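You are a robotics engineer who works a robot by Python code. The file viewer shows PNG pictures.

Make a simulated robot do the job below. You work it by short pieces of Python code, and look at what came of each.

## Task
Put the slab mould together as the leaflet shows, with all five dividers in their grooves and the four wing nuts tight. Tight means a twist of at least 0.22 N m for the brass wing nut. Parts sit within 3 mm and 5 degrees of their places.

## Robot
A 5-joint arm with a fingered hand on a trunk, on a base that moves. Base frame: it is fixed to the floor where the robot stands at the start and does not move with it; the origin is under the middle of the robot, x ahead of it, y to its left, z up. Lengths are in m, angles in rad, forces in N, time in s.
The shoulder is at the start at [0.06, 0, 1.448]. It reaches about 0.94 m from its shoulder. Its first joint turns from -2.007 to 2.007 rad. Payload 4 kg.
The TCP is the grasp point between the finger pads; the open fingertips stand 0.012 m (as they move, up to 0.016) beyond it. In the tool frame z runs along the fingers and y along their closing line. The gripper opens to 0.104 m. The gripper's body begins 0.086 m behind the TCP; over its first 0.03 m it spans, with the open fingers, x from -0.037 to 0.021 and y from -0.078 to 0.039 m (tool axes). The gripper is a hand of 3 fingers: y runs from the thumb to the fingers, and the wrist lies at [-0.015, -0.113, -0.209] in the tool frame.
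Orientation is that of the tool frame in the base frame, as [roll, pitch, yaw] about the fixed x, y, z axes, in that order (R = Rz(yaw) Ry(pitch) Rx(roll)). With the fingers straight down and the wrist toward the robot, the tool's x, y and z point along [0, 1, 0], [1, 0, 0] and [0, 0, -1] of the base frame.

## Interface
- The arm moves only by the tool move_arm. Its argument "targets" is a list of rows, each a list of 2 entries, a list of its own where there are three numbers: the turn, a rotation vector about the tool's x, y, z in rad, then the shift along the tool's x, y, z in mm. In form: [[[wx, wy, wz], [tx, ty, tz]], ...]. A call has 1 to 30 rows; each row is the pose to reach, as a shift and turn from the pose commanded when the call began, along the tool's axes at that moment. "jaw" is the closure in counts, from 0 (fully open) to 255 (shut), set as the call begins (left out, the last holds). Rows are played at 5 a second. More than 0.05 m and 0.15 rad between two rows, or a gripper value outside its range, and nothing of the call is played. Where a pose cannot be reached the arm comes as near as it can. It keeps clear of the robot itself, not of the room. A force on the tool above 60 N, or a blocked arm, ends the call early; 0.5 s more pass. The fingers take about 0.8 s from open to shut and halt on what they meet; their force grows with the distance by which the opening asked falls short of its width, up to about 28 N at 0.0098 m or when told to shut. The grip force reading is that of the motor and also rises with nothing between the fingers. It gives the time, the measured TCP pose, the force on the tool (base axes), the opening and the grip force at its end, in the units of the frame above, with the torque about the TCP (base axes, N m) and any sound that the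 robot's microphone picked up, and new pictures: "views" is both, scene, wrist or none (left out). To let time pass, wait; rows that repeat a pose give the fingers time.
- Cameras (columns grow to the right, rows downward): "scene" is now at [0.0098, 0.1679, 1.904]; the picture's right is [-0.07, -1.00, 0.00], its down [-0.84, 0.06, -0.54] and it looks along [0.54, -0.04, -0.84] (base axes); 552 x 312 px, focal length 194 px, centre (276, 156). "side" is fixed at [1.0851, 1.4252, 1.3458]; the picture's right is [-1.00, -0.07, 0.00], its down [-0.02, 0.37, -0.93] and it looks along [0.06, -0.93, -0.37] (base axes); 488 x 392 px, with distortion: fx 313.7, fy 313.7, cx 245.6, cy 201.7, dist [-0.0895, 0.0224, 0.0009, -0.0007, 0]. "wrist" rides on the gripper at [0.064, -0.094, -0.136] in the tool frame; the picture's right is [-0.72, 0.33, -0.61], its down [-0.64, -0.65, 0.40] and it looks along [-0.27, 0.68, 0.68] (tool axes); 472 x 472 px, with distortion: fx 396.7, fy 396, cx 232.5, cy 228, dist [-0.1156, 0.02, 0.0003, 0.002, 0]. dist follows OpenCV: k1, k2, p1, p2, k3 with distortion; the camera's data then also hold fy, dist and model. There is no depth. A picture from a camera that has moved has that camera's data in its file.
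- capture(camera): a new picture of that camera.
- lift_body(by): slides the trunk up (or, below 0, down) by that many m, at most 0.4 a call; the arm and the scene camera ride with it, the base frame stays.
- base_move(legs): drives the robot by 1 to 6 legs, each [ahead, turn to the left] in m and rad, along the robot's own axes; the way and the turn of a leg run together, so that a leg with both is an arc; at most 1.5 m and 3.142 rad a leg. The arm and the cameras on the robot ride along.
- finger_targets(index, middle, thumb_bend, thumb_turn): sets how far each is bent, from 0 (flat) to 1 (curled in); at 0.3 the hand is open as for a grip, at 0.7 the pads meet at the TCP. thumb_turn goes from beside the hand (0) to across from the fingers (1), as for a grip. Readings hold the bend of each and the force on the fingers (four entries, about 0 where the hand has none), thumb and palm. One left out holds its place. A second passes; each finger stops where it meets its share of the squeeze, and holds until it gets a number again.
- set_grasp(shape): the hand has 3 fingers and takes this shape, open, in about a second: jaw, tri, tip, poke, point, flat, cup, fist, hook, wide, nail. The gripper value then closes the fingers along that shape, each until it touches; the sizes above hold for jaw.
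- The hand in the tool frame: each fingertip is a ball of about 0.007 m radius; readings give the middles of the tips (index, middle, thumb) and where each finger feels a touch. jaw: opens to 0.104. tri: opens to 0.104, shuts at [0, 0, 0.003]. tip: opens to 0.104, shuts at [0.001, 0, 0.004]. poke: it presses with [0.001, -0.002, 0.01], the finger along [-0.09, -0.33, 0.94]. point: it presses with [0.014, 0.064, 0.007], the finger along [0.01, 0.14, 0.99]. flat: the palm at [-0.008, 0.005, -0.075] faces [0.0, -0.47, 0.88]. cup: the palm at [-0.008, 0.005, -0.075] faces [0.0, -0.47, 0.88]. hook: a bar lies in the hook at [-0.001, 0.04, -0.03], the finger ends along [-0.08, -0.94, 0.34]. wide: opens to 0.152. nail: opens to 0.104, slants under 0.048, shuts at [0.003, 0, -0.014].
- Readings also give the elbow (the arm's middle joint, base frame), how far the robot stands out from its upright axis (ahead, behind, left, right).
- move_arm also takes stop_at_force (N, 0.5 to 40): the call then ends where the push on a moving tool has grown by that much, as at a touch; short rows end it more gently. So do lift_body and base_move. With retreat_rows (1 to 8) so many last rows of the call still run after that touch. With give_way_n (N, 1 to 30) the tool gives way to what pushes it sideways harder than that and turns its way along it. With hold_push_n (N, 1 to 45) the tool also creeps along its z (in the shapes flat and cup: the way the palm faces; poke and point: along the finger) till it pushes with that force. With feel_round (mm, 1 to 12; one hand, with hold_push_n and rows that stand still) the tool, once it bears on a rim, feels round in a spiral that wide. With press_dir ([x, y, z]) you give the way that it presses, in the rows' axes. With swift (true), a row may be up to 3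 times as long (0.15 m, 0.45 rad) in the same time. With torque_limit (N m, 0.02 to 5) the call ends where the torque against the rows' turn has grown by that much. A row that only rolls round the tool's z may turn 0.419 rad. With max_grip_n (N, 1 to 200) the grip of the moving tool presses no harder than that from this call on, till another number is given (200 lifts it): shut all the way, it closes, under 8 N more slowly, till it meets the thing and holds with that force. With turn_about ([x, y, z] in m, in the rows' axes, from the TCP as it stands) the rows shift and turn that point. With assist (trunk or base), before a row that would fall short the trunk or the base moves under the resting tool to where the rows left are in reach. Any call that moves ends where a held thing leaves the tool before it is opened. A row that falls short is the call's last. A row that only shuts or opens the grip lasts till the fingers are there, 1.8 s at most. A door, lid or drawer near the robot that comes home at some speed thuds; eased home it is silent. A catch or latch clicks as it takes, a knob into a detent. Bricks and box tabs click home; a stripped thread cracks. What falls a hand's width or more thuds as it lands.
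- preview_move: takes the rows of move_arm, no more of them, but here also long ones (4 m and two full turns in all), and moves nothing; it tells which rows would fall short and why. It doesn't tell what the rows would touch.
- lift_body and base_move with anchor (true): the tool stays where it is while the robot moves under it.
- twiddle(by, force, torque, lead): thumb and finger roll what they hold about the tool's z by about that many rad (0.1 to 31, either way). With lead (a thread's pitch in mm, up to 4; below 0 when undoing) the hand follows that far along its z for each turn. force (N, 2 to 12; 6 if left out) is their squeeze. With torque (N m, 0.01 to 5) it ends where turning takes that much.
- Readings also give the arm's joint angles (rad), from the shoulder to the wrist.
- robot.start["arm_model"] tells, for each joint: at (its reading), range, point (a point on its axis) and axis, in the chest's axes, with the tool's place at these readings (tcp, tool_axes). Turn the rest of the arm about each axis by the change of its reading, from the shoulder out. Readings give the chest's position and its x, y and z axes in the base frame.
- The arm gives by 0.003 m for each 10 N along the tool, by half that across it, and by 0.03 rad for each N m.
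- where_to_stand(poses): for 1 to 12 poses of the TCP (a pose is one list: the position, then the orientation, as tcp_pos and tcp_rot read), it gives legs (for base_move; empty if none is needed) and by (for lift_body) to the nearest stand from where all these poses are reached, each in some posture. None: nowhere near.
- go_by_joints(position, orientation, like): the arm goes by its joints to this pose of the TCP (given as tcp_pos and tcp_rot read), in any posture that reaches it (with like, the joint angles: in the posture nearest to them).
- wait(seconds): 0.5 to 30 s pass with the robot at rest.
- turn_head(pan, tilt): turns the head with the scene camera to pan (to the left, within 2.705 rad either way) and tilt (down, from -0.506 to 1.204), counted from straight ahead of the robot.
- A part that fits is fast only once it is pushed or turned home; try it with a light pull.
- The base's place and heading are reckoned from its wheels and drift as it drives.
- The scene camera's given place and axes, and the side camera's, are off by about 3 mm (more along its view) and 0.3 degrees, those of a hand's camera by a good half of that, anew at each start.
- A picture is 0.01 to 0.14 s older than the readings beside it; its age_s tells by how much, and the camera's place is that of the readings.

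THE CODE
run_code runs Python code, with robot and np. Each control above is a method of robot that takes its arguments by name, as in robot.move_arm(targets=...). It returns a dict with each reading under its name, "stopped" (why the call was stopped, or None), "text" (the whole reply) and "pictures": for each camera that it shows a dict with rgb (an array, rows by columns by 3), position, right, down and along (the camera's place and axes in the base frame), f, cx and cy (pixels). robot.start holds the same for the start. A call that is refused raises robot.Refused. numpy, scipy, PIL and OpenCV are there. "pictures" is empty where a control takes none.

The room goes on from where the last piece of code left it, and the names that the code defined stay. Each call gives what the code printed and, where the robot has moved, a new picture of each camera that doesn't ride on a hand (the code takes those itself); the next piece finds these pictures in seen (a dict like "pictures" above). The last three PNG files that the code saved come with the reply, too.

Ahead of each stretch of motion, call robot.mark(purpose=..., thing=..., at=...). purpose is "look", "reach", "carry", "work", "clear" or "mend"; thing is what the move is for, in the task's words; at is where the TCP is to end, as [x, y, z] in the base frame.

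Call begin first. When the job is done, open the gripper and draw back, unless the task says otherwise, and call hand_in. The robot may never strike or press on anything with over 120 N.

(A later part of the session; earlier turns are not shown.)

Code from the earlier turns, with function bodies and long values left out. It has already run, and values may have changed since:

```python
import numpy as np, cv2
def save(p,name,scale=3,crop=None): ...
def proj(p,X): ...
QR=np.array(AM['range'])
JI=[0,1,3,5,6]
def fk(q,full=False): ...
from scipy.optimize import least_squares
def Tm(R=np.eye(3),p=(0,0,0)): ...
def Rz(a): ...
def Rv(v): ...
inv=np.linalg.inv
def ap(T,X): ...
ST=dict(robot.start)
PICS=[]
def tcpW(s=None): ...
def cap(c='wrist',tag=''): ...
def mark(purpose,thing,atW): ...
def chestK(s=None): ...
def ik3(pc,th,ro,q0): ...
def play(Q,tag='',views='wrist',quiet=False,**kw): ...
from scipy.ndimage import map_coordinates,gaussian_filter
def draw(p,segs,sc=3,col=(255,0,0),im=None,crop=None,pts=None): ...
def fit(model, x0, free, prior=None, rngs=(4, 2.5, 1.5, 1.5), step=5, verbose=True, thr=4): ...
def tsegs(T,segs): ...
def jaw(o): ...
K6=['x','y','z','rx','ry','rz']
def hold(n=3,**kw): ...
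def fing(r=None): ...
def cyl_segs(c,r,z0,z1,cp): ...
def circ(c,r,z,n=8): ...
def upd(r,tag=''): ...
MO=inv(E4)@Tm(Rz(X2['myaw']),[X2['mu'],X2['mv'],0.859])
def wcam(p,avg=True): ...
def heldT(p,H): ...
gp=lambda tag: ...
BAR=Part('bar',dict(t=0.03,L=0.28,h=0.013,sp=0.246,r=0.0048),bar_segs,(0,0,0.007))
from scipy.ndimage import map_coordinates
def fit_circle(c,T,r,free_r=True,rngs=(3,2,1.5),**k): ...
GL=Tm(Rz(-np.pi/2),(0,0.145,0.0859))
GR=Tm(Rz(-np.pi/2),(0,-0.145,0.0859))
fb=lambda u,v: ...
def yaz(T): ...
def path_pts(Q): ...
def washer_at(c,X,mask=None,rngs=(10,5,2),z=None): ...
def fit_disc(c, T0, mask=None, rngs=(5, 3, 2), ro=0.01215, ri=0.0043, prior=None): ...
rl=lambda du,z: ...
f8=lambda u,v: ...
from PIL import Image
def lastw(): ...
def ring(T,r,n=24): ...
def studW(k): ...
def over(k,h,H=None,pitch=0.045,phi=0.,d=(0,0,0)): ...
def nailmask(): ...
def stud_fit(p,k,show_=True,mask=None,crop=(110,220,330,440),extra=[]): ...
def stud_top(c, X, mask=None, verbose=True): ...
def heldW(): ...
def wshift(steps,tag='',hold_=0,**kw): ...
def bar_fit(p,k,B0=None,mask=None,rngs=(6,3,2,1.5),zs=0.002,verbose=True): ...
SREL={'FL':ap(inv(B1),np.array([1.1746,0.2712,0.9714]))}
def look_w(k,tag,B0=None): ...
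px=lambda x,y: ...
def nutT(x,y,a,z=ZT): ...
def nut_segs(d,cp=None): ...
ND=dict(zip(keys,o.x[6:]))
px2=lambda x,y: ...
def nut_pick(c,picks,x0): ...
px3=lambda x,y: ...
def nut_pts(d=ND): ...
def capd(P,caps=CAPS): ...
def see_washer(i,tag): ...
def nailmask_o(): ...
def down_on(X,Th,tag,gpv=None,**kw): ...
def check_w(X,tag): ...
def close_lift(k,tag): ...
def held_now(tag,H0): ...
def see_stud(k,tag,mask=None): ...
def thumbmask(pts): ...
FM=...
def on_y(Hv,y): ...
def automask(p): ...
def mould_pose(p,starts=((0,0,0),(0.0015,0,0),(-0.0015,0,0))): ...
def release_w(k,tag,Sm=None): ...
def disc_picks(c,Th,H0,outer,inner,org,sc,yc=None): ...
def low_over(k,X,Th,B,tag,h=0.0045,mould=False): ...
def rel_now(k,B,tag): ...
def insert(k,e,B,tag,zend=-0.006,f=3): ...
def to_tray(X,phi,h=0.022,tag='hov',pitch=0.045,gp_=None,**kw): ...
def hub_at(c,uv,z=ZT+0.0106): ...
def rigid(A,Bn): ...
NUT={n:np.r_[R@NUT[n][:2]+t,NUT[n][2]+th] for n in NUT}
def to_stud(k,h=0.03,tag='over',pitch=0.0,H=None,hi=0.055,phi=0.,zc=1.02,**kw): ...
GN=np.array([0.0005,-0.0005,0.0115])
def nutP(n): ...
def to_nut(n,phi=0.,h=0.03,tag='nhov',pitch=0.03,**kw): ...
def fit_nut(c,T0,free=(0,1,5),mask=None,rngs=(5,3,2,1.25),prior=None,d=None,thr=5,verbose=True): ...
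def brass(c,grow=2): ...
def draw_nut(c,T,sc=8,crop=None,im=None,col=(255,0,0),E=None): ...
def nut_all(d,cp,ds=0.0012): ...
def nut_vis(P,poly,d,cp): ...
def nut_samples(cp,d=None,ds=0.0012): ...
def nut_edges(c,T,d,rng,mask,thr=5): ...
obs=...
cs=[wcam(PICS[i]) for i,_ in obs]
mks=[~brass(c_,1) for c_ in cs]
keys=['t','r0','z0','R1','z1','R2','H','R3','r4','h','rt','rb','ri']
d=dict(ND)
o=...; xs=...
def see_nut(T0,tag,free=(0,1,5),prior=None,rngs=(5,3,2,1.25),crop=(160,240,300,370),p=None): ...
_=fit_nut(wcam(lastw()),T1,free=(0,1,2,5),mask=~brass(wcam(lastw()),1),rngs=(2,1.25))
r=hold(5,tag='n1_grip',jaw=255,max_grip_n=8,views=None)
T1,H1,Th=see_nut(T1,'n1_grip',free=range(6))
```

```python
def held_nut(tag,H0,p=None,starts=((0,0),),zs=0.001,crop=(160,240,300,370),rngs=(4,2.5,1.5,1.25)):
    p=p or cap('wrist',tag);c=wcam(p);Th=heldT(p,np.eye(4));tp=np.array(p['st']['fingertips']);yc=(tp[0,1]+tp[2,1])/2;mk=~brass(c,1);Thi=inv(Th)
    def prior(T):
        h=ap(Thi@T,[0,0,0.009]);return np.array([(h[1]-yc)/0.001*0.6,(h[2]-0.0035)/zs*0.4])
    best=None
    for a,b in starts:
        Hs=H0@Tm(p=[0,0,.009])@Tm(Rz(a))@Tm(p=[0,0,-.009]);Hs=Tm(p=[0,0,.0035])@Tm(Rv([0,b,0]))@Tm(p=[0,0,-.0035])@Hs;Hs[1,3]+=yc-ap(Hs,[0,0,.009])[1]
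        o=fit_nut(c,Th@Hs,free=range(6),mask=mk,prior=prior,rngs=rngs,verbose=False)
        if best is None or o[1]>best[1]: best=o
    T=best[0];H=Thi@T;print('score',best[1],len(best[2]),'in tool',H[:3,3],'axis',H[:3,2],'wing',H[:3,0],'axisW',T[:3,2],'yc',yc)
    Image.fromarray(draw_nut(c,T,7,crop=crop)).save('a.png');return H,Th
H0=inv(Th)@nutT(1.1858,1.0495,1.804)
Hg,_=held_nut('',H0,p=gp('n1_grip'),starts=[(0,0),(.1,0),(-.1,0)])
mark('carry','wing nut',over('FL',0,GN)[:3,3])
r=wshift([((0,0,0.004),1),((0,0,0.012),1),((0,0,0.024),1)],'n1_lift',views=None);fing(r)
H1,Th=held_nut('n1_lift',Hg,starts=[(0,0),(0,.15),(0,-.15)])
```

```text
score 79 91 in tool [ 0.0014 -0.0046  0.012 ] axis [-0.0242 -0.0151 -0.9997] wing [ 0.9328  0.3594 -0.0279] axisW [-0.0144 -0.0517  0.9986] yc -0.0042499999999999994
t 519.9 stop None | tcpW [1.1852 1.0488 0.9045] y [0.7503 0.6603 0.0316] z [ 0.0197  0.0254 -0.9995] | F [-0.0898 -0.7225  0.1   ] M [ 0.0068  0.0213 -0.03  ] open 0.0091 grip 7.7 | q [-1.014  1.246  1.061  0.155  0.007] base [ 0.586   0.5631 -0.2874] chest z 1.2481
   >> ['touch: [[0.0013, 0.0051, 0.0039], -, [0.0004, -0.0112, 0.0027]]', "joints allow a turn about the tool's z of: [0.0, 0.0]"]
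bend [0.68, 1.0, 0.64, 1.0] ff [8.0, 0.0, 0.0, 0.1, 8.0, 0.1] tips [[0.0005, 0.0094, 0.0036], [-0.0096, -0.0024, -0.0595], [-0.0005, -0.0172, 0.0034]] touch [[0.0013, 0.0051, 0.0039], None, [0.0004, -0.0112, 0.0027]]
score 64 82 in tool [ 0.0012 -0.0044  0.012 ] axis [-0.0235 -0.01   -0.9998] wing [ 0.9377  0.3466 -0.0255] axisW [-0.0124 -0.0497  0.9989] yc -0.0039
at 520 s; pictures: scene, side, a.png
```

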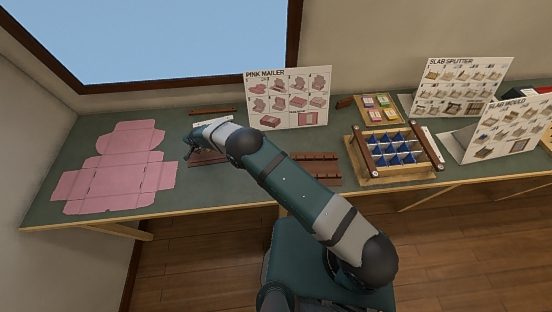

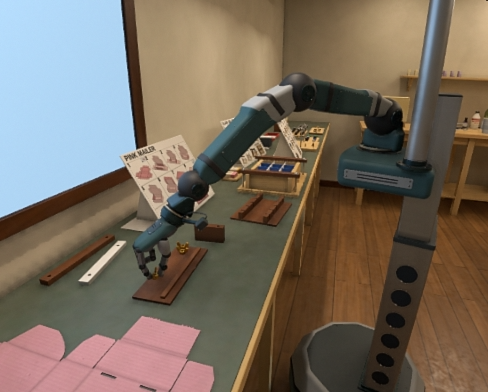

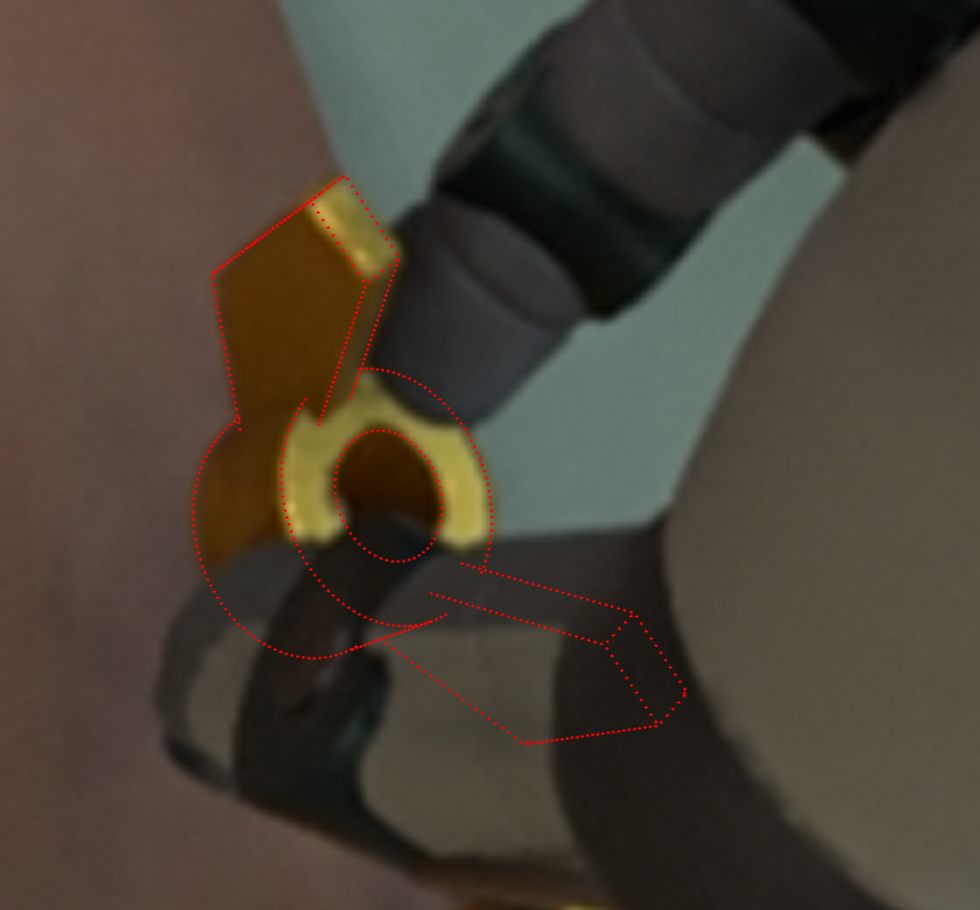

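```python
HN=H1[:3,3].copy();HW=HN
r=to_stud('FL',h=0.026,tag='n1_over',pitch=-0.005,phi=-0.02,H=HN,hi=0.05,zc=1.015,views=None);fing(r)
H1,Th=held_nut('n1_over',H1,starts=[(0,0),(0,.15),(0,-.15)],crop=(120,240,300,390))
save(lastw(),'b.png',2)
```

```text
25 z over block 1.0084992367549734 J4 1.061 2.1333008747573796
t 525.2 stop None | tcpW [1.18   0.2693 1.0113] y [ 0.8937 -0.4486 -0.0036] z [-0.0135 -0.0189 -0.9997] | F [0.5312 0.4876 0.8   ] M [-0.013   0.0182  0.03  ] open 0.0083 grip 7.6 | q [ 0.208  0.709  1.789  0.003 -0.037] base [ 0.586   0.5631 -0.2874] chest z 1.2481
   >> ['touch: [[0.0011, 0.0039, 0.0044], -, [0.0001, -0.0111, 0.0026]]', "joints allow a turn about the tool's z of: [0.0, 0.0]"]
bend [0.66, 1.0, 0.64, 1.0] ff [7.0, 0.0, 0.0, 0.0, 7.0, 0.1] tips [[0.0009, 0.0105, 0.0043], [-0.0096, -0.0024, -0.0595], [0.0004, -0.0158, 0.0026]] touch [[0.0011, 0.0039, 0.0044], None, [0.0001, -0.0111, 0.0026]]
score 61 83 in tool [ 0.0008 -0.0037  0.0133] axis [-0.0013  0.0254 -0.9998] wing [0.9079 0.4191 0.0095] axisW [0.0354 0.006  0.9994] yc -0.0026500000000000004
at 525 s; pictures: scene, side, a.png, b.png
```

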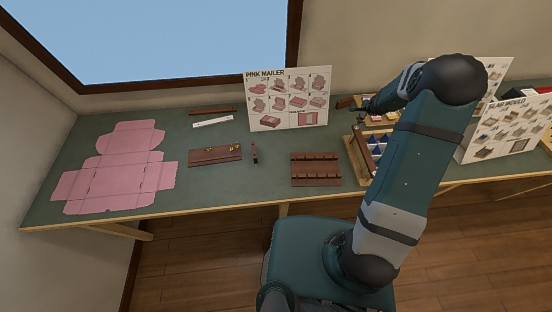

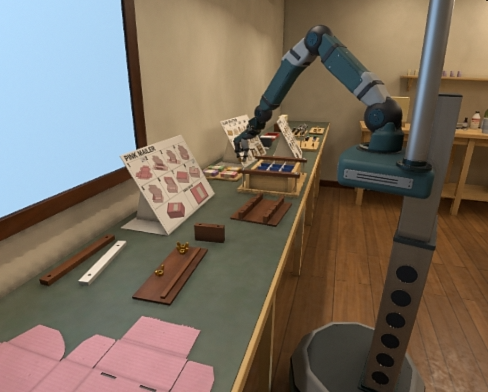

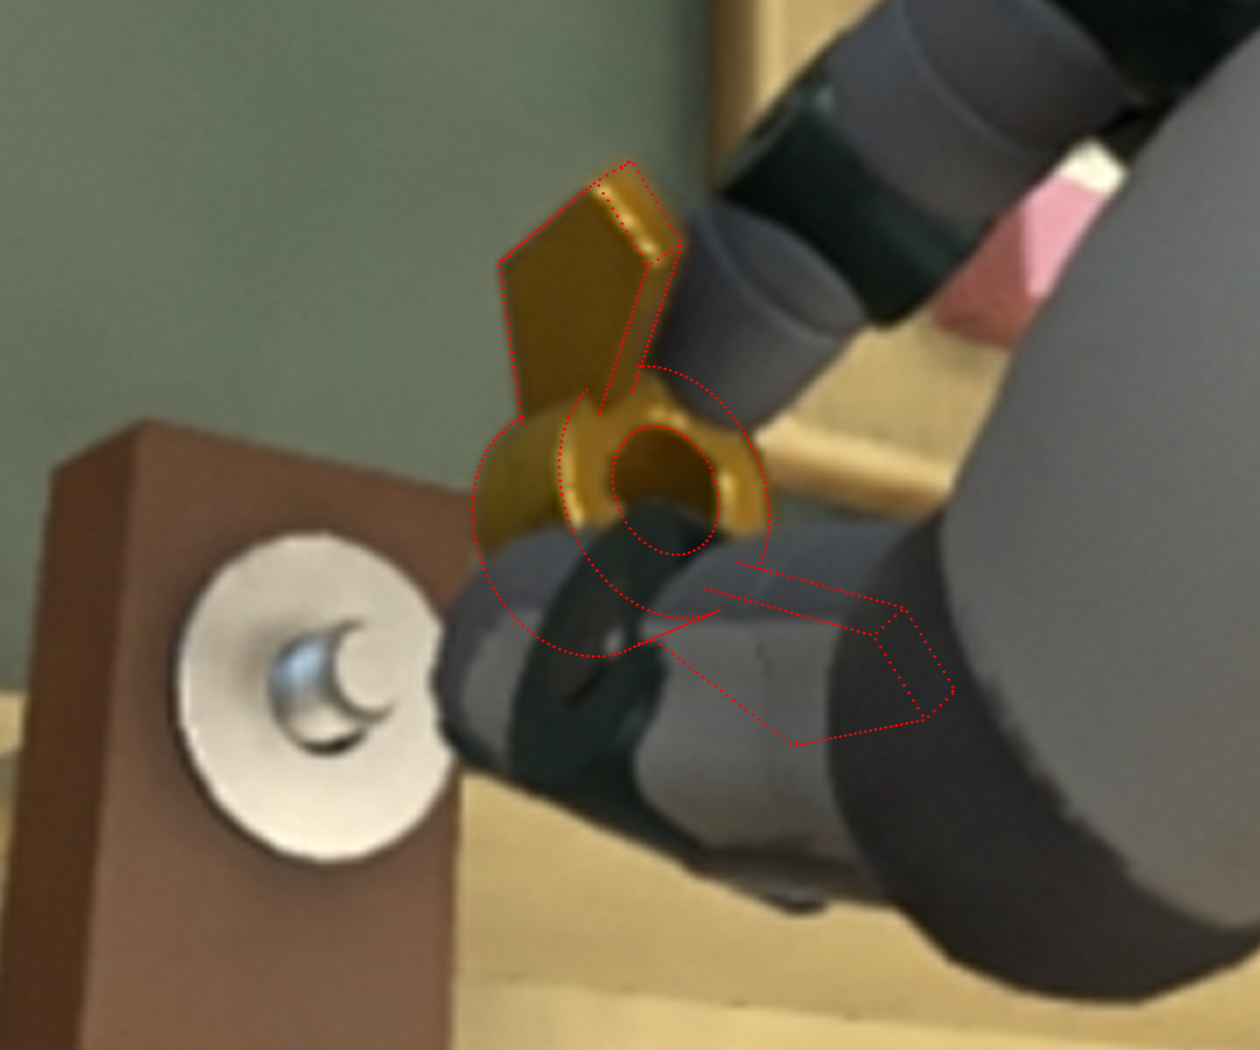

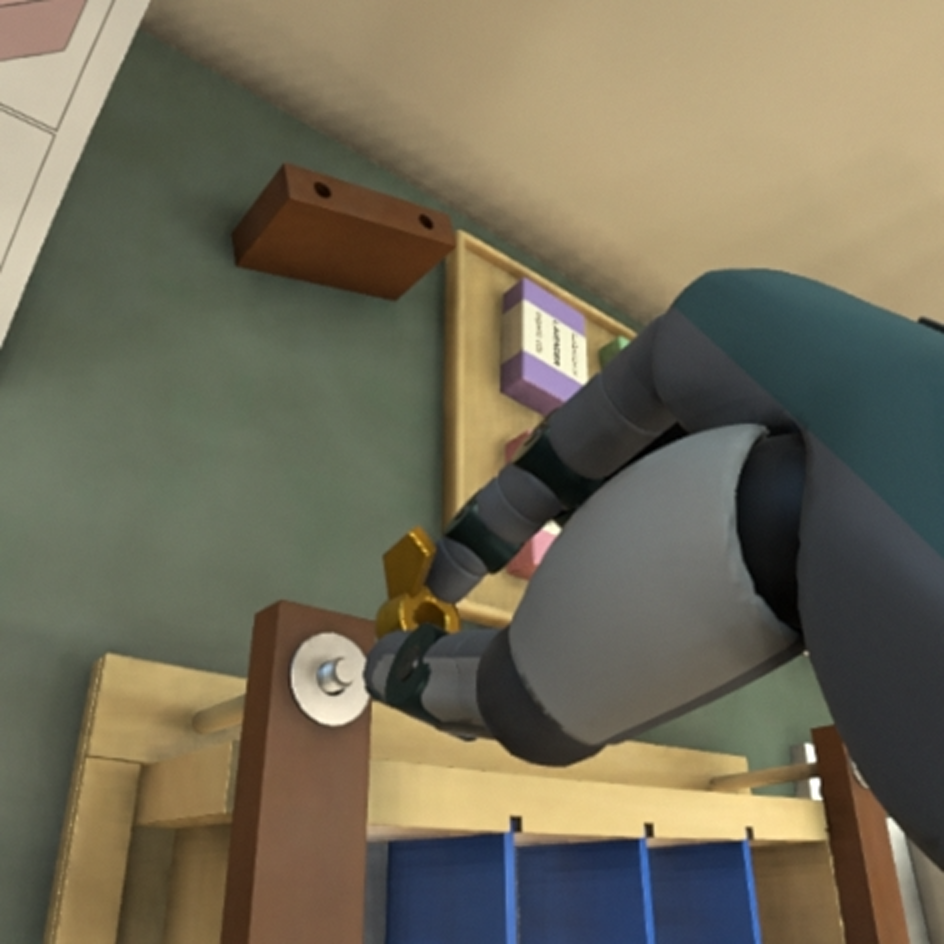

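```python
TIPM=thumbmask([[(330,120),(280,185),(245,225),(218,255),(205,258),(187,275),(185,305),(180,330),(180,352),(205,368),(245,378),(285,388),(330,400),(472,472),(472,140),(380,130)]])
def automask(p):
    if p['st'].get('shape')=='nail': return nailmask()|FM|thumbmask([[(235,270),(270,290),(270,345),(235,345)]])
    return TIPM
def bar_fit(p,k,B0=None,mask=None,rngs=(6,3,2,1.5),zs=0.002,verbose=True):
    c=wcam(p);mk=automask(p) if mask is None else mask
    B0=MO@(GL if k[1]=='L' else GR)@Tm(p=[0,0,0.001]) if B0 is None else B0;S0=studW(k);cpB=ap(inv(B0),c['position'])
    def pose(x):
        piv=Tm(p=S0);return piv@Tm(Rv([x['rx'],x['ry'],x['rz']]),[x['x'],x['y'],x['z']])@inv(piv)@B0
    def mod(x): return [(c,tsegs(pose(x),BAR.segs(cpB,bottom=True)),(mk,[(Tm(p=S0),[-.005,-.005,-.0095],[.005,.005,.001])]))]
    x,Es=fit(mod,{a:0. for a in K6},['x','y','z','rz'],dict(x=(0,.003),y=(0,.003),z=(0,zs),rz=(0,.02)),rngs=rngs,step=3,thr=3,verbose=verbose)
    return pose(x),mod(x)[0][1],Es[0]
def see_stud2(k,p):
    c=wcam(p);B,S2,E2=bar_fit(p,k);S0=ap(B,SREL[k])
    ow=fit_circle(c,Tm(p=S0-[0,0,0.008]),0.0121,rngs=(6,3,2),sign=-1,mask=TIPM,n=60,thr=10);print('bar-based',S0,'washer',ow[0],ow[1])
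    best=None
    for s0 in (S0,np.r_[ow[0][:2],S0[2]]):
        oo=fit_circle(c,Tm(p=s0),0.003,free_r=False,rngs=(1.5,1),sign=-1,n=36,thr=7,mask=TIPM)
        if oo: print('disc',oo[0],oo[2],len(oo[3]))
        if oo and (best is None or len(oo[3])>len(best[3])): best=oo
    X=best[0];u0=proj(c,X)[0].astype(int);cr=(max(0,u0[0]-45),u0[1]-50,max(0,u0[0]-45)+80,min(472,u0[1]+40))
    im=draw(c,circ(X,0.003,X[2],24)+cyl_segs(X[:2],0.004,X[2]-.008,X[2]-.001,c['position'])+S2,sc=12,crop=cr,pts=best[3][:,:2]);Image.fromarray(im).save('a.png')
    return B,X
B,X=see_stud2('FL',gp('n1_over'))
```

```text
n [164] median |res| 0.10 px x=-0.0003(0.0001) y=-0.0017(0.0002) z=-0.0004(0.0003) rz=0.0010(0.0011)
bar-based [1.1736 0.2704 0.9705] washer [1.1734 0.2696 0.9625] 0.012041920881808825
disc [1.1737 0.2702 0.9705] 4.659257867794435e-05 21
disc [1.1737 0.2702 0.9705] 4.774707355736235e-05 21
at 525 s; pictures: a.png
```

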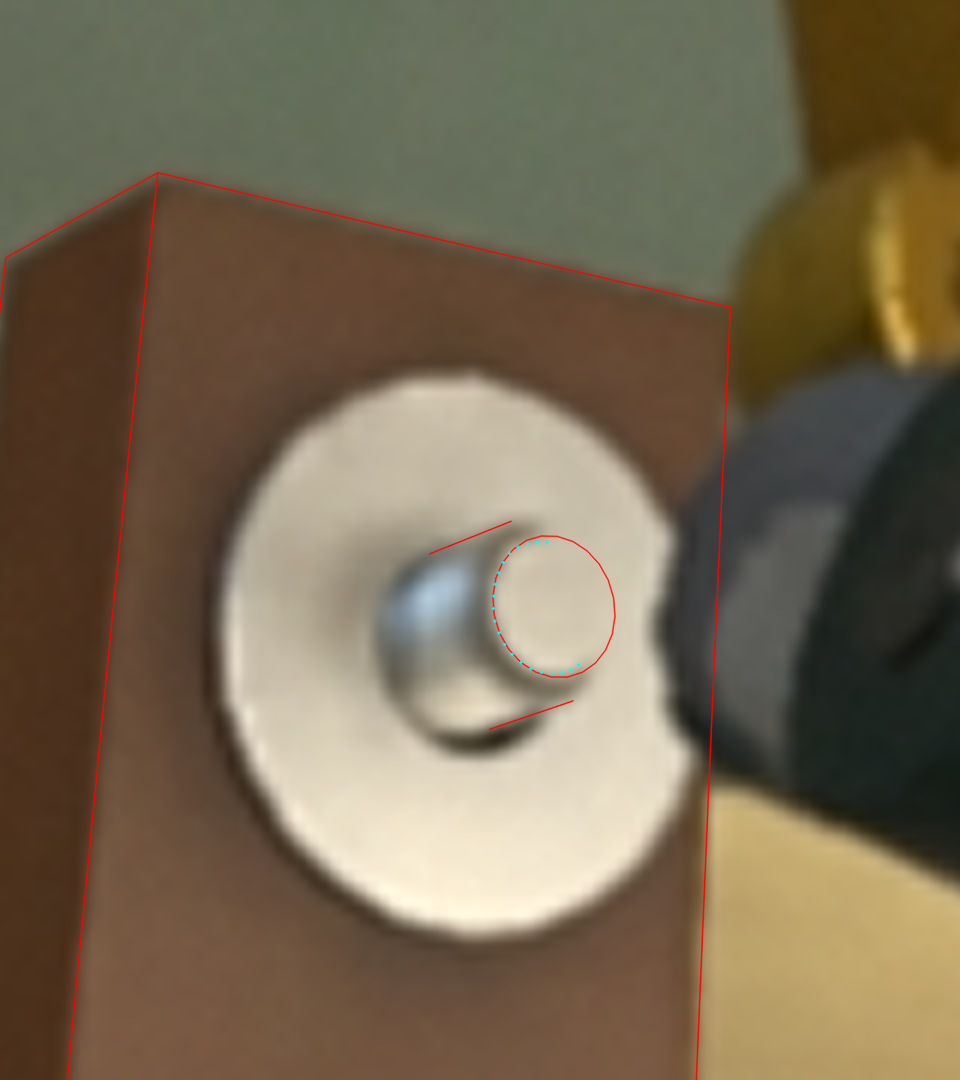

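```python
SREL['FL']=ap(inv(B),X)
def nut_rel(k,B,H,tag,starts=((0,0),)):
    H,Th=held_nut(tag,H,starts=starts);p=lastw();c=wcam(p)
    B2,S2,E2=bar_fit(p,k,B);Sx=ap(B2,SREL[k]);e=ap(Th,H[:3,3])-Sx;print('nut-stud',e)
    im=draw(c,circ(Sx,0.003,Sx[2],24)+ring(Tm(p=Sx-[0,0,.008]),0.012)+S2,sc=7);Image.fromarray(draw_nut(c,Th@H,7,im=im,col=(0,255,0),crop=(140,240,290,380))).save('a.png')
    return e,H,Th,Sx
d=X+[0,0,0.003]-ap(Th,H1[:3,3]);print(d)
r=wshift([(d*[0.7,0.7,0.4],1),(d*[1,1,0.72],1),(d*[1,1,0.92],1),(d,1)],'n1_low',hold_=1,views=None);fing(r)
e,H1,Th,Sx=nut_rel('FL',B,H1,'n1_low')
```

```text
[-0.0036 -0.001  -0.0245]
t 526.3 stop None | tcpW [1.1769 0.2681 0.9858] y [ 0.8928 -0.4505 -0.0066] z [-0.0167 -0.0185 -0.9997] | F [ 0.6852 -0.5004  0.9   ] M [ 0.0031 -0.0198 -0.01  ] open 0.0083 grip 8.1 | q [ 0.211  0.756  1.791 -0.045 -0.04 ] base [ 0.586   0.5631 -0.2874] chest z 1.2481
   >> ['touch: [[0.0004, 0.0043, 0.0038], -, [-0.0004, -0.0094, 0.0027]]', "joints allow a turn about the tool's z of: [0.0, 0.0]"]
bend [0.66, 1.0, 0.64, 1.0] ff [7.0, 0.1, 0.0, 0.0, 7.0, 0.1] tips [[0.0009, 0.0105, 0.0043], [-0.0096, -0.0024, -0.0595], [0.0004, -0.0158, 0.0026]] touch [[0.0004, 0.0043, 0.0038], None, [-0.0004, -0.0094, 0.0027]]
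score 60 79 in tool [ 0.0006 -0.0036  0.0136] axis [ 0.0001  0.0397 -0.9993] wing [0.9042 0.4269 0.0171] axisW [0.0509 0.0009 0.9987] yc -0.0026500000000000004
n [164] median |res| 0.15 px x=-0.0008(0.0002) y=0.0005(0.0002) z=-0.0005(0.0003) rz=0.0011(0.0011)
nut-stud [ 0.0003 -0.0007  0.0033]
at 526 s; pictures: scene, side, a.png
```

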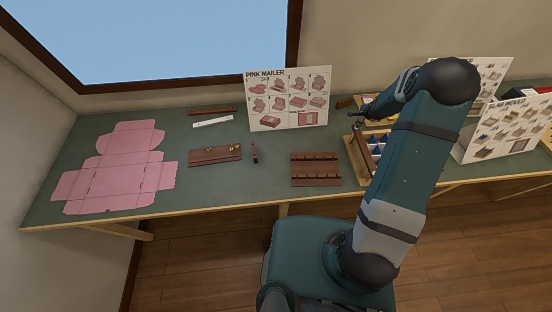

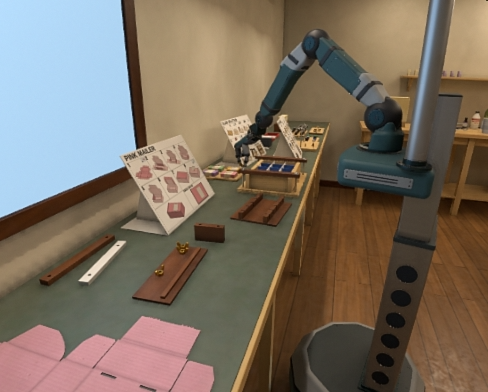

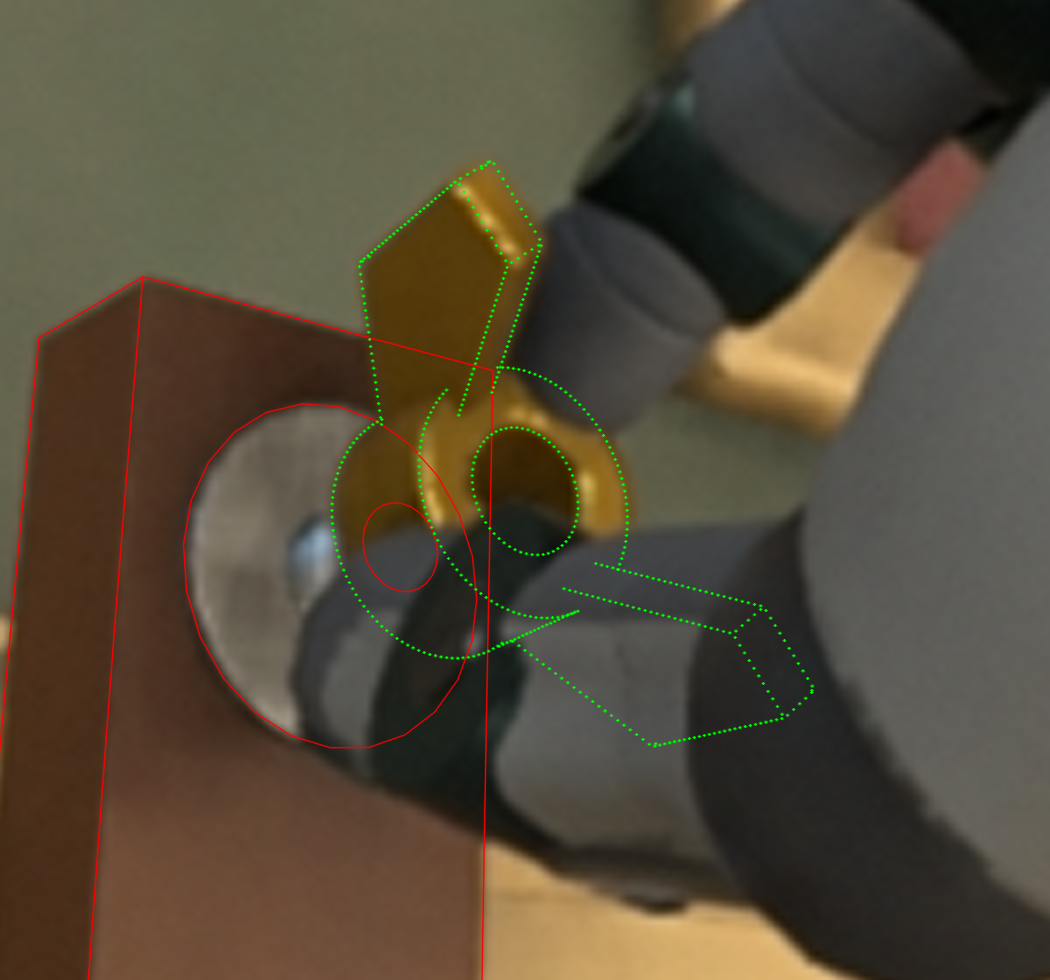

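```python
def qmove(q0,H,d,dp=0.,dr=0.,qg=None):
    # joints that shift the tool point H by d (W), with the pitch raised by dp and the wrist rolled by dr
    C=chestK();P=ap(C@fk(q0),H)+np.array(d,float);s=q0[1]+q0[3]+q0[5]-dp;ro=q0[6]+dr;q=q0.copy() if qg is None else qg.copy();Ci=inv(C);tgt=ap(Ci,P)-fk(q)[:3,:3]@H
    for _ in range(4):
        q,e=ik3(tgt,s,ro,q);tgt=ap(Ci,P)-fk(q)[:3,:3]@H
    assert e<3e-4 and np.all(q[JI]>=QR[JI,0]-1e-3) and np.all(q[JI]<=QR[JI,1]+1e-3),(e,q)
    return q
def nudge(steps,H,tag='',hold_=0,dry=False,**kw):
    q0=np.array(ST['joint angles']);Q=[q0];prev=np.zeros(5);H=np.array(H,float)
    for st in steps:
        cur=np.r_[st[0],st[2] if len(st)>2 else 0,st[3] if len(st)>3 else 0];n=st[1]
        for i in range(n):
            x=prev+(cur-prev)*(i+1)/n;Q.append(qmove(q0,H,x[:3],x[3],x[4],Q[-1]))
        prev=cur
    if dry: return Q
    return play(Q+[Q[-1]]*hold_,tag,**kw)
Q=nudge([((-0.0002,0.0006,-0.001),1,0.035),((-0.0002,0.0006,-0.009),4,0.035)],H1[:3,3],dry=True)
for q in Q: T=chestK()@fk(q);print(ap(T,H1[:3,3]),T[:3,1])
```

```text
[1.1737 0.27   0.9722] [ 0.8928 -0.4505 -0.0065]
[1.1735 0.2706 0.9712] [ 0.8927 -0.4497  0.0284]
[1.1735 0.2706 0.9692] [ 0.8927 -0.4497  0.0284]
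[1.1735 0.2706 0.9672] [ 0.8927 -0.4497  0.0284]
[1.1735 0.2706 0.9652] [ 0.8927 -0.4497  0.0284]
[1.1735 0.2706 0.9632] [ 0.8927 -0.4497  0.0284]
at 526 s; pictures: none, as the robot has not moved
```

```python
r=play(Q+[Q[-1]],'n1_on',views=None,stop_at_force=3);fing(r);print(r['text'])
e,H1,Th,Sx=nut_rel('FL',B,H1,'n1_on',starts=[(0,0),(0,.12),(0,-.12)])
```

```text
t 527.9 stop stopped in row 6: the force on the tool changed by as much as was asked; the commanded pose now lies on the row's line, as far along as the tool got | tcpW [1.1774 0.2693 0.9811] y [ 0.8923 -0.4503  0.0326] z [ 0.0183 -0.0361 -0.9992] | F [0.0436 1.0189 0.9   ] M [0.0463 0.0275 0.    ] open 0.0093 grip 7.6 | q [ 0.211  0.763  1.82  -0.119 -0.04 ] base [ 0.586   0.5631 -0.2874] chest z 1.248
   >> ['touch: [[0.0013, 0.0048, 0.0044], -, [0.0001, -0.0112, 0.0029]]', "joints allow a turn about the tool's z of: [0.0, 0.0]", "stopped in row 6: the force on the tool changed by as much as was asked; the commanded pose now lies on the row's line, as far along as the tool got"]
bend [0.67, 1.0, 0.64, 1.0] ff [8.2, 0.1, 0.1, 0.1, 8.4, 0.1] tips [[0.0014, 0.0086, 0.0037], [-0.0096, -0.0024, -0.0595], [0.0001, -0.0156, 0.0024]] touch [[0.0013, 0.0048, 0.0044], None, [0.0001, -0.0112, 0.0029]]
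time_s: 527.9
tcp_pos: [1.1828, 0.0352, 0.9811]
tcp_rot: [3.109, 0.024, 0.948]
wrist_force: [0.2, 1.0, 0.9]
wrist_torque: [0.05, 0.02, 0.0]
opening: 0.0093
grip_force: 7.6
shape: tip
bend: [0.67, 1.0, 0.64, 1.0]
finger forces: [8.2, 0.1, 0.1, 0.1, 8.4, 0.1]
fingertips: [[0.0014, 0.0086, 0.0037], [-0.0096, -0.0024, -0.0595], [0.0001, -0.0156, 0.0024]]
touch: [[0.0013, 0.0048, 0.0044], -, [0.0001, -0.0112, 0.0029]]
joint angles: [0.211, 0.763, 0.0, 1.82, 0.0, -0.119, -0.04]
elbow: [0.9036, 0.2318, 1.4692]
joints allow a turn about the tool's z of: [0.0, 0.0]
trunk travel left (down, up): [-0.762, 0.228]
robot x, y, heading: [0.6437, 0.4165, -0.442]
stands out: [0.69, 0.286, 0.326, 0.326]
chest position: [0.6424, 0.4153, 1.248]
chest axes: [[0.904, -0.4276, 0.0002], [0.4276, 0.904, -0.0001], [-0.0001, 0.0002, 1.0]]
head pan, tilt: [0.15, 1.049]
stopped in row 6: the force on the tool changed by as much as was asked; the commanded pose now lies on the row's line, as far along as the tool got
score 72 83 in tool [ 0.0008 -0.0042  0.0126] axis [-0.0143  0.0341 -0.9994] wing [0.9061 0.4231 0.0015] axisW [0.0048 0.0079 1.    ] yc -0.0034999999999999996
n [157] median |res| 0.16 px x=0.0004(0.0002) y=0.0011(0.0002) z=0.0002(0.0003) rz=-0.0008(0.0012)
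nut-stud [-0.0001  0.0003 -0.0018]
at 528 s; pictures: scene, side, a.png
```

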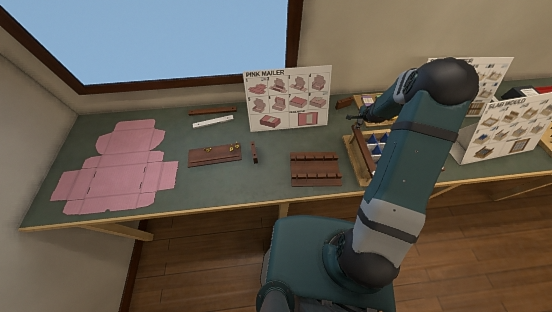

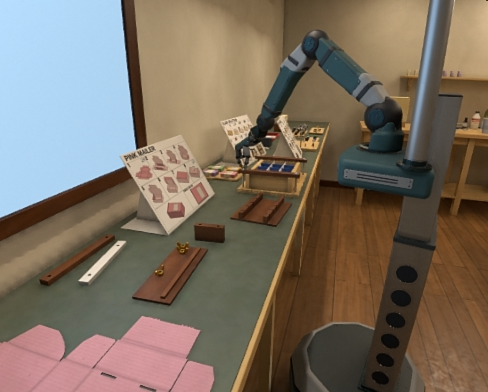

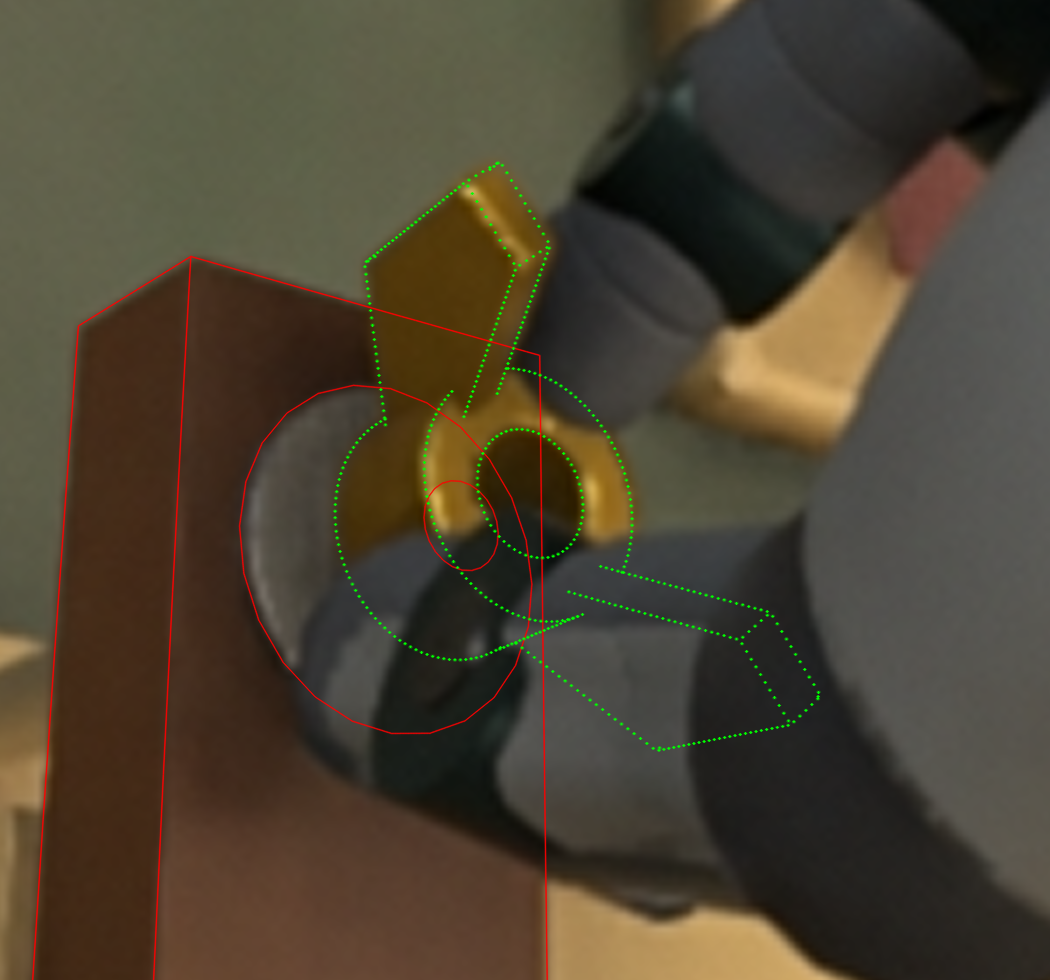

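```python
mark('work','wing nut',tcpW()[:3,3])
Tb=Th@H1;print('yaw before',np.arctan2(Tb[1,0],Tb[0,0]))
r=upd(robot.twiddle(by=0.7,force=6,lead=1.25),'n1_tw');print(r['text'])
p=cap('wrist','n1_tw');c=wcam(p);save(c,'b.png',7,crop=(140,240,290,380))
```

```text
yaw before 0.6654328455699807
time_s: 532.9
tcp_pos: [1.1829, 0.0353, 0.9807]
tcp_rot: [3.11, 0.024, 0.95]
wrist_force: [-0.1, -0.6, 0.4]
wrist_torque: [-0.04, 0.01, -0.02]
opening: 0.0152
grip_force: 0.0
shape: tip
bend: [0.65, 0.96, 0.64, 1.0]
finger forces: [0.0, 0.0, 0.0, 0.1, 0.0, 0.1]
fingertips: [[0.006, 0.0129, 0.0043], [-0.0095, -0.0031, -0.0527], [-0.0036, -0.0185, 0.0031]]
joint angles: [0.211, 0.763, 0.0, 1.82, 0.0, -0.12, -0.04]
elbow: [0.9036, 0.2318, 1.4692]
trunk travel left (down, up): [-0.762, 0.228]
robot x, y, heading: [0.6437, 0.4165, -0.442]
stands out: [0.692, 0.286, 0.326, 0.326]
chest position: [0.6426, 0.4152, 1.2481]
chest axes: [[0.9041, -0.4274, 0.0], [0.4274, 0.9041, -0.0001], [0.0001, 0.0001, 1.0]]
head pan, tilt: [0.15, 1.049]
fingers rolled: 0.576
strokes: 2
stopped: it turns too hard, or the strokes slip, at about 0.12 N m
at 533 s; pictures: scene, side, b.png
```

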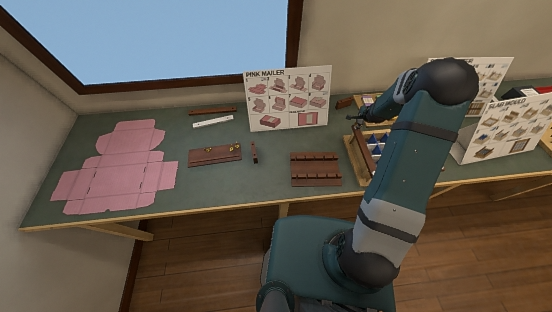

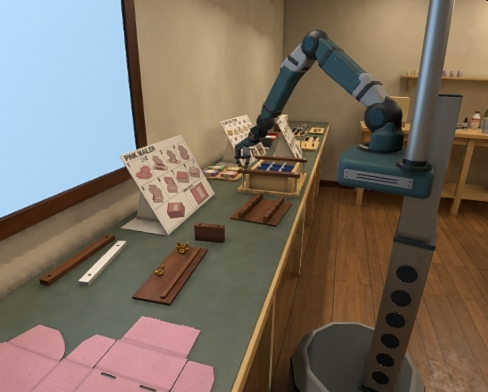

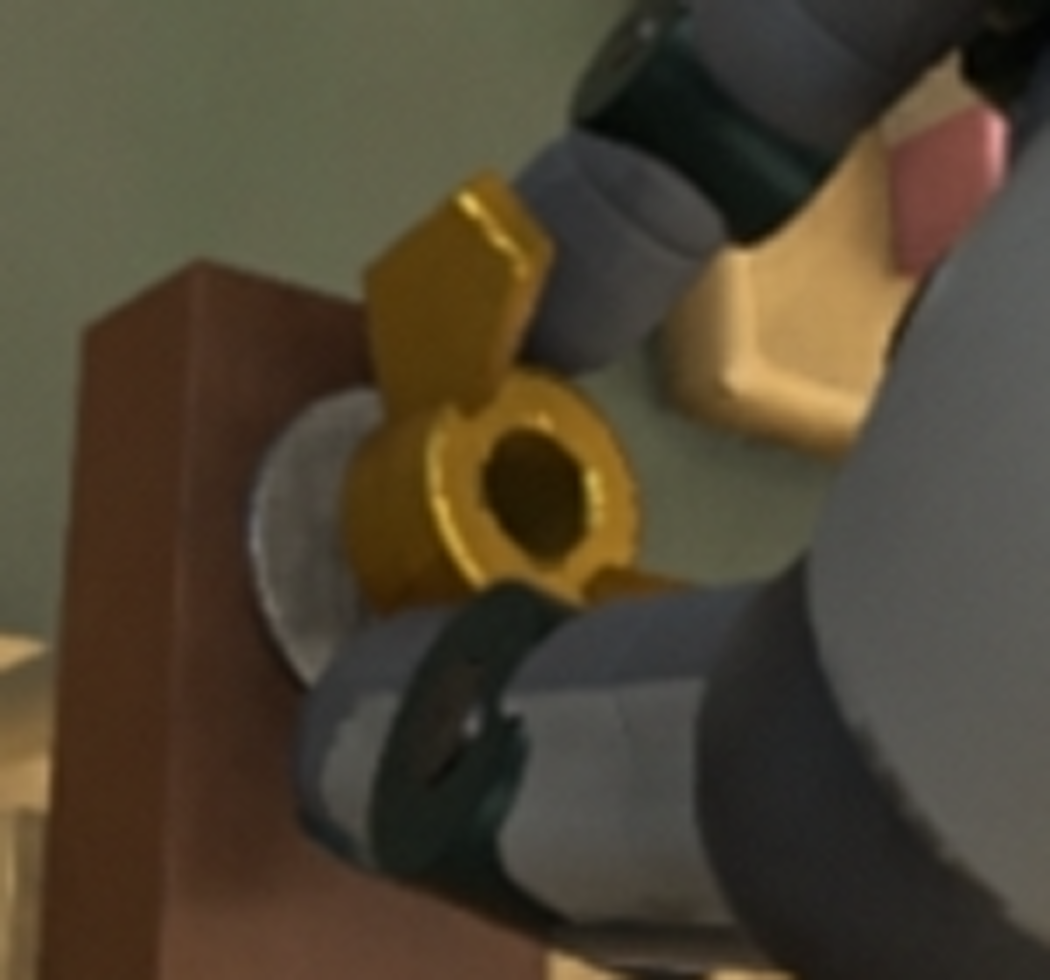

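```python
def nut_on(k,p,yaw0=None,z0=-0.002,B0=None,free=(2,5),show_=True,mask=None,full=True):
    c=wcam(p);B2,S2,E2=bar_fit(p,k,B0,verbose=False);Sx=ap(B2,SREL[k]);mk=~brass(c,1)
    if mask is not None: mk|=mask
    best=None;pr=lambda T:np.r_[(T[:2,3]-Sx[:2])/0.0006*0.5]
    for a in (np.arange(16)*np.pi/16 if yaw0 is None else yaw0+np.array([-.2,-.1,0,.1,.2])):
        o=fit_nut(c,Tm(Rz(a),Sx+[0,0,z0]),free=(0,1,2,5),mask=mk,prior=pr,rngs=(4,2.5,1.5),verbose=False)
        if best is None or o[1]>best[1]: best=o
    T=best[0];yaw=np.arctan2(T[1,0],T[0,0]);print('nut-stud',T[:3,3]-Sx,'yaw %.3f'%yaw,'score',best[1],len(best[2]))
    if full:
        T6,s6,_=fit_nut(c,T,free=range(6),mask=mk,prior=pr,rngs=(2,1.25),verbose=False);print('  free tilt:',T6[:3,3]-Sx,T6[:3,2],s6)
    if show_:
        u0=proj(c,Sx)[0].astype(int);cr=(max(0,u0[0]-60),max(0,u0[1]-80),max(0,u0[0]-60)+150,min(472,u0[1]+60))
        im=draw(c,S2,sc=7);Image.fromarray(draw_nut(c,T,7,im=im,col=(0,255,0),crop=cr)).save('a.png')
    return T,Sx,B2,yaw
T1,Sx,B2,yaw=nut_on('FL',gp('n1_tw'),0.66,B0=B)
```

```text
nut-stud [-0.0001  0.0004 -0.0016] yaw 0.722 score 102 121
  free tilt: [-0.0001  0.0002 -0.0018] [0.0078 0.0033 1.    ] 94
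at 533 s; pictures: a.png
```

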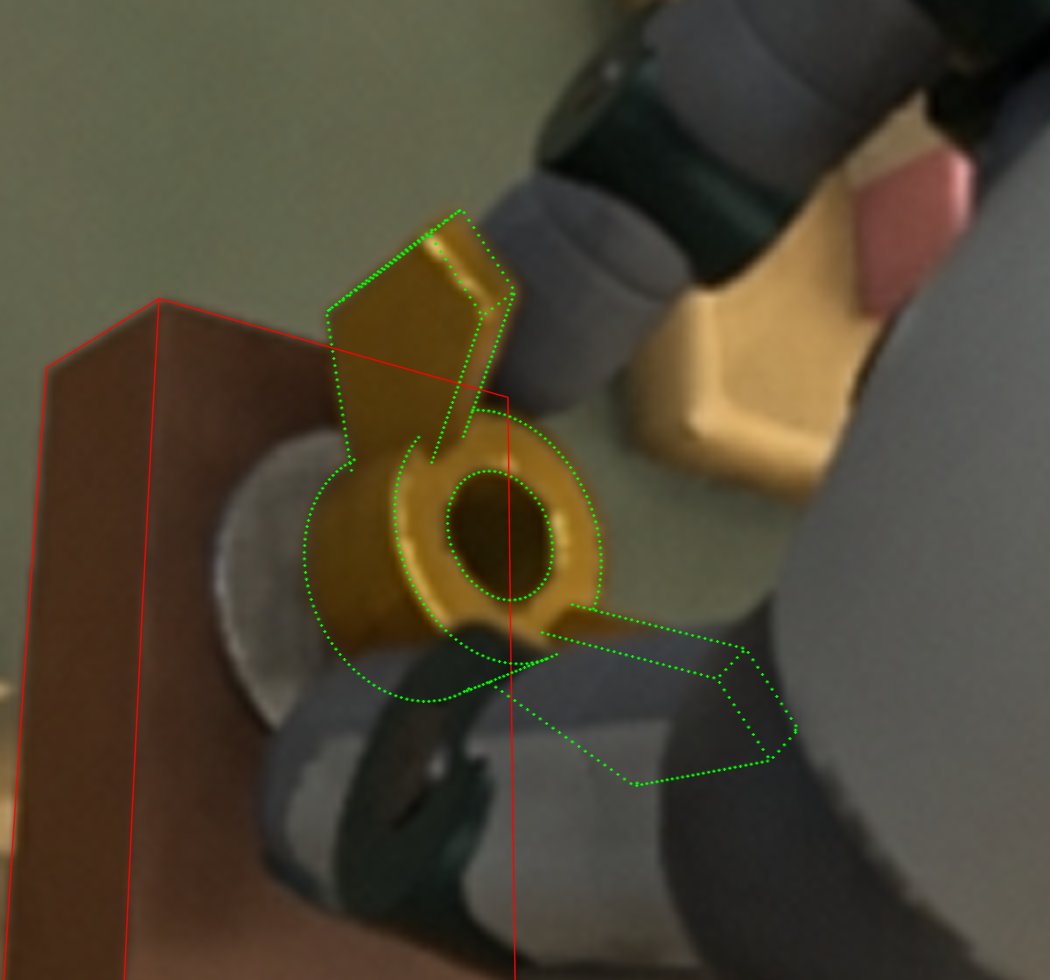

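```python
IX=np.array([0.0002,0.027,0.004])
def spin_rows(Th,Sx,zb,psi0,turns,rho=0.0175,hz=0.015,n=12,lead_in=(),pitch_=0.00125,free=0.,H=None):
    # index tip circles clockwise about the stud; zb: nut's underside (W) now; free: angle before it meets a wing
    H=IX if H is None else H;P0=ap(Th,H);steps=[(np.array(x)-P0,1) for x in lead_in];m=int(round(turns*n));psi=psi0
    for i in range(1,m+1):
        a=turns*2*np.pi*i/m;psi=psi0-a;steps.append((np.r_[Sx[:2]+rho*np.array([np.cos(psi),np.sin(psi)]),zb+hz-pitch_*max(0,a-free)/2/np.pi]-P0,1))
    return steps,psi
def at(Sx,rho,psi,z): return np.r_[Sx[:2]+rho*np.array([np.cos(psi),np.sin(psi)]),z]
p=gp('n1_tw');Th=heldT(p,np.eye(4));zb=T1[2,3]
steps,psi=spin_rows(Th,Sx,zb,-0.9,1.25,lead_in=[at(Sx,0.026,-0.5,zb+0.012),at(Sx,0.020,-0.65,zb+0.015),at(Sx,0.018,-0.9,zb+0.015)],free=1.0)
print(psi,len(steps))
r=nudge(steps,IX,'n1_spin1',views=None,jaw=jaw(0.04),stop_at_force=4,hold_=0);fing(r)
def idx_polar(p,Sx):
    P=ap(heldT(p,np.eye(4)),p['st']['fingertips'][0])-Sx;print('index rho %.4f psi %.3f z %.4f'%(np.hypot(P[0],P[1]),np.arctan2(P[1],P[0]),P[2]));return np.arctan2(P[1],P[0])
p=cap('wrist','n1_spin1');T1,Sx,B2,yaw=nut_on('FL',p,None,B0=B2);idx_polar(p,Sx)
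```

```text
-8.753981633974483 18
t 539.5 stop None | tcpW [1.1355 0.2733 0.9858] y [ 0.8813 -0.4715  0.0326] z [ 0.016  -0.0392 -0.9991] | F [ 1.8671 -2.2392  0.3   ] M [-0.0046  0.0296 -0.03  ] open 0.0388 grip 0.0 | q [ 0.239  0.686  1.967 -0.192 -0.042] base [ 0.586   0.5631 -0.2874] chest z 1.2481
   >> ['touch: [[0.0042, 0.0239, 0.004], -, -]', "joints allow a turn about the tool's z of: [0.0, 0.0]"]
bend [0.54, 0.93, 0.56, 1.0] ff [2.0, 0.0, 0.0, 0.0, 0.0, 0.1] tips [[-0.0003, 0.0271, 0.0034], [-0.0085, -0.0028, -0.0484], [0.0004, -0.0279, 0.0028]] touch [[0.0042, 0.0239, 0.004], None, None]
nut-stud [-0.0003  0.0005 -0.0029] yaw 0.220 score 131 170
  free tilt: [-0.0001  0.0003 -0.003 ] [-0.0201  0.0197  0.9996] 141
index rho 0.0184 psi -2.435 z 0.0125
at 540 s; pictures: scene, side, a.png
```

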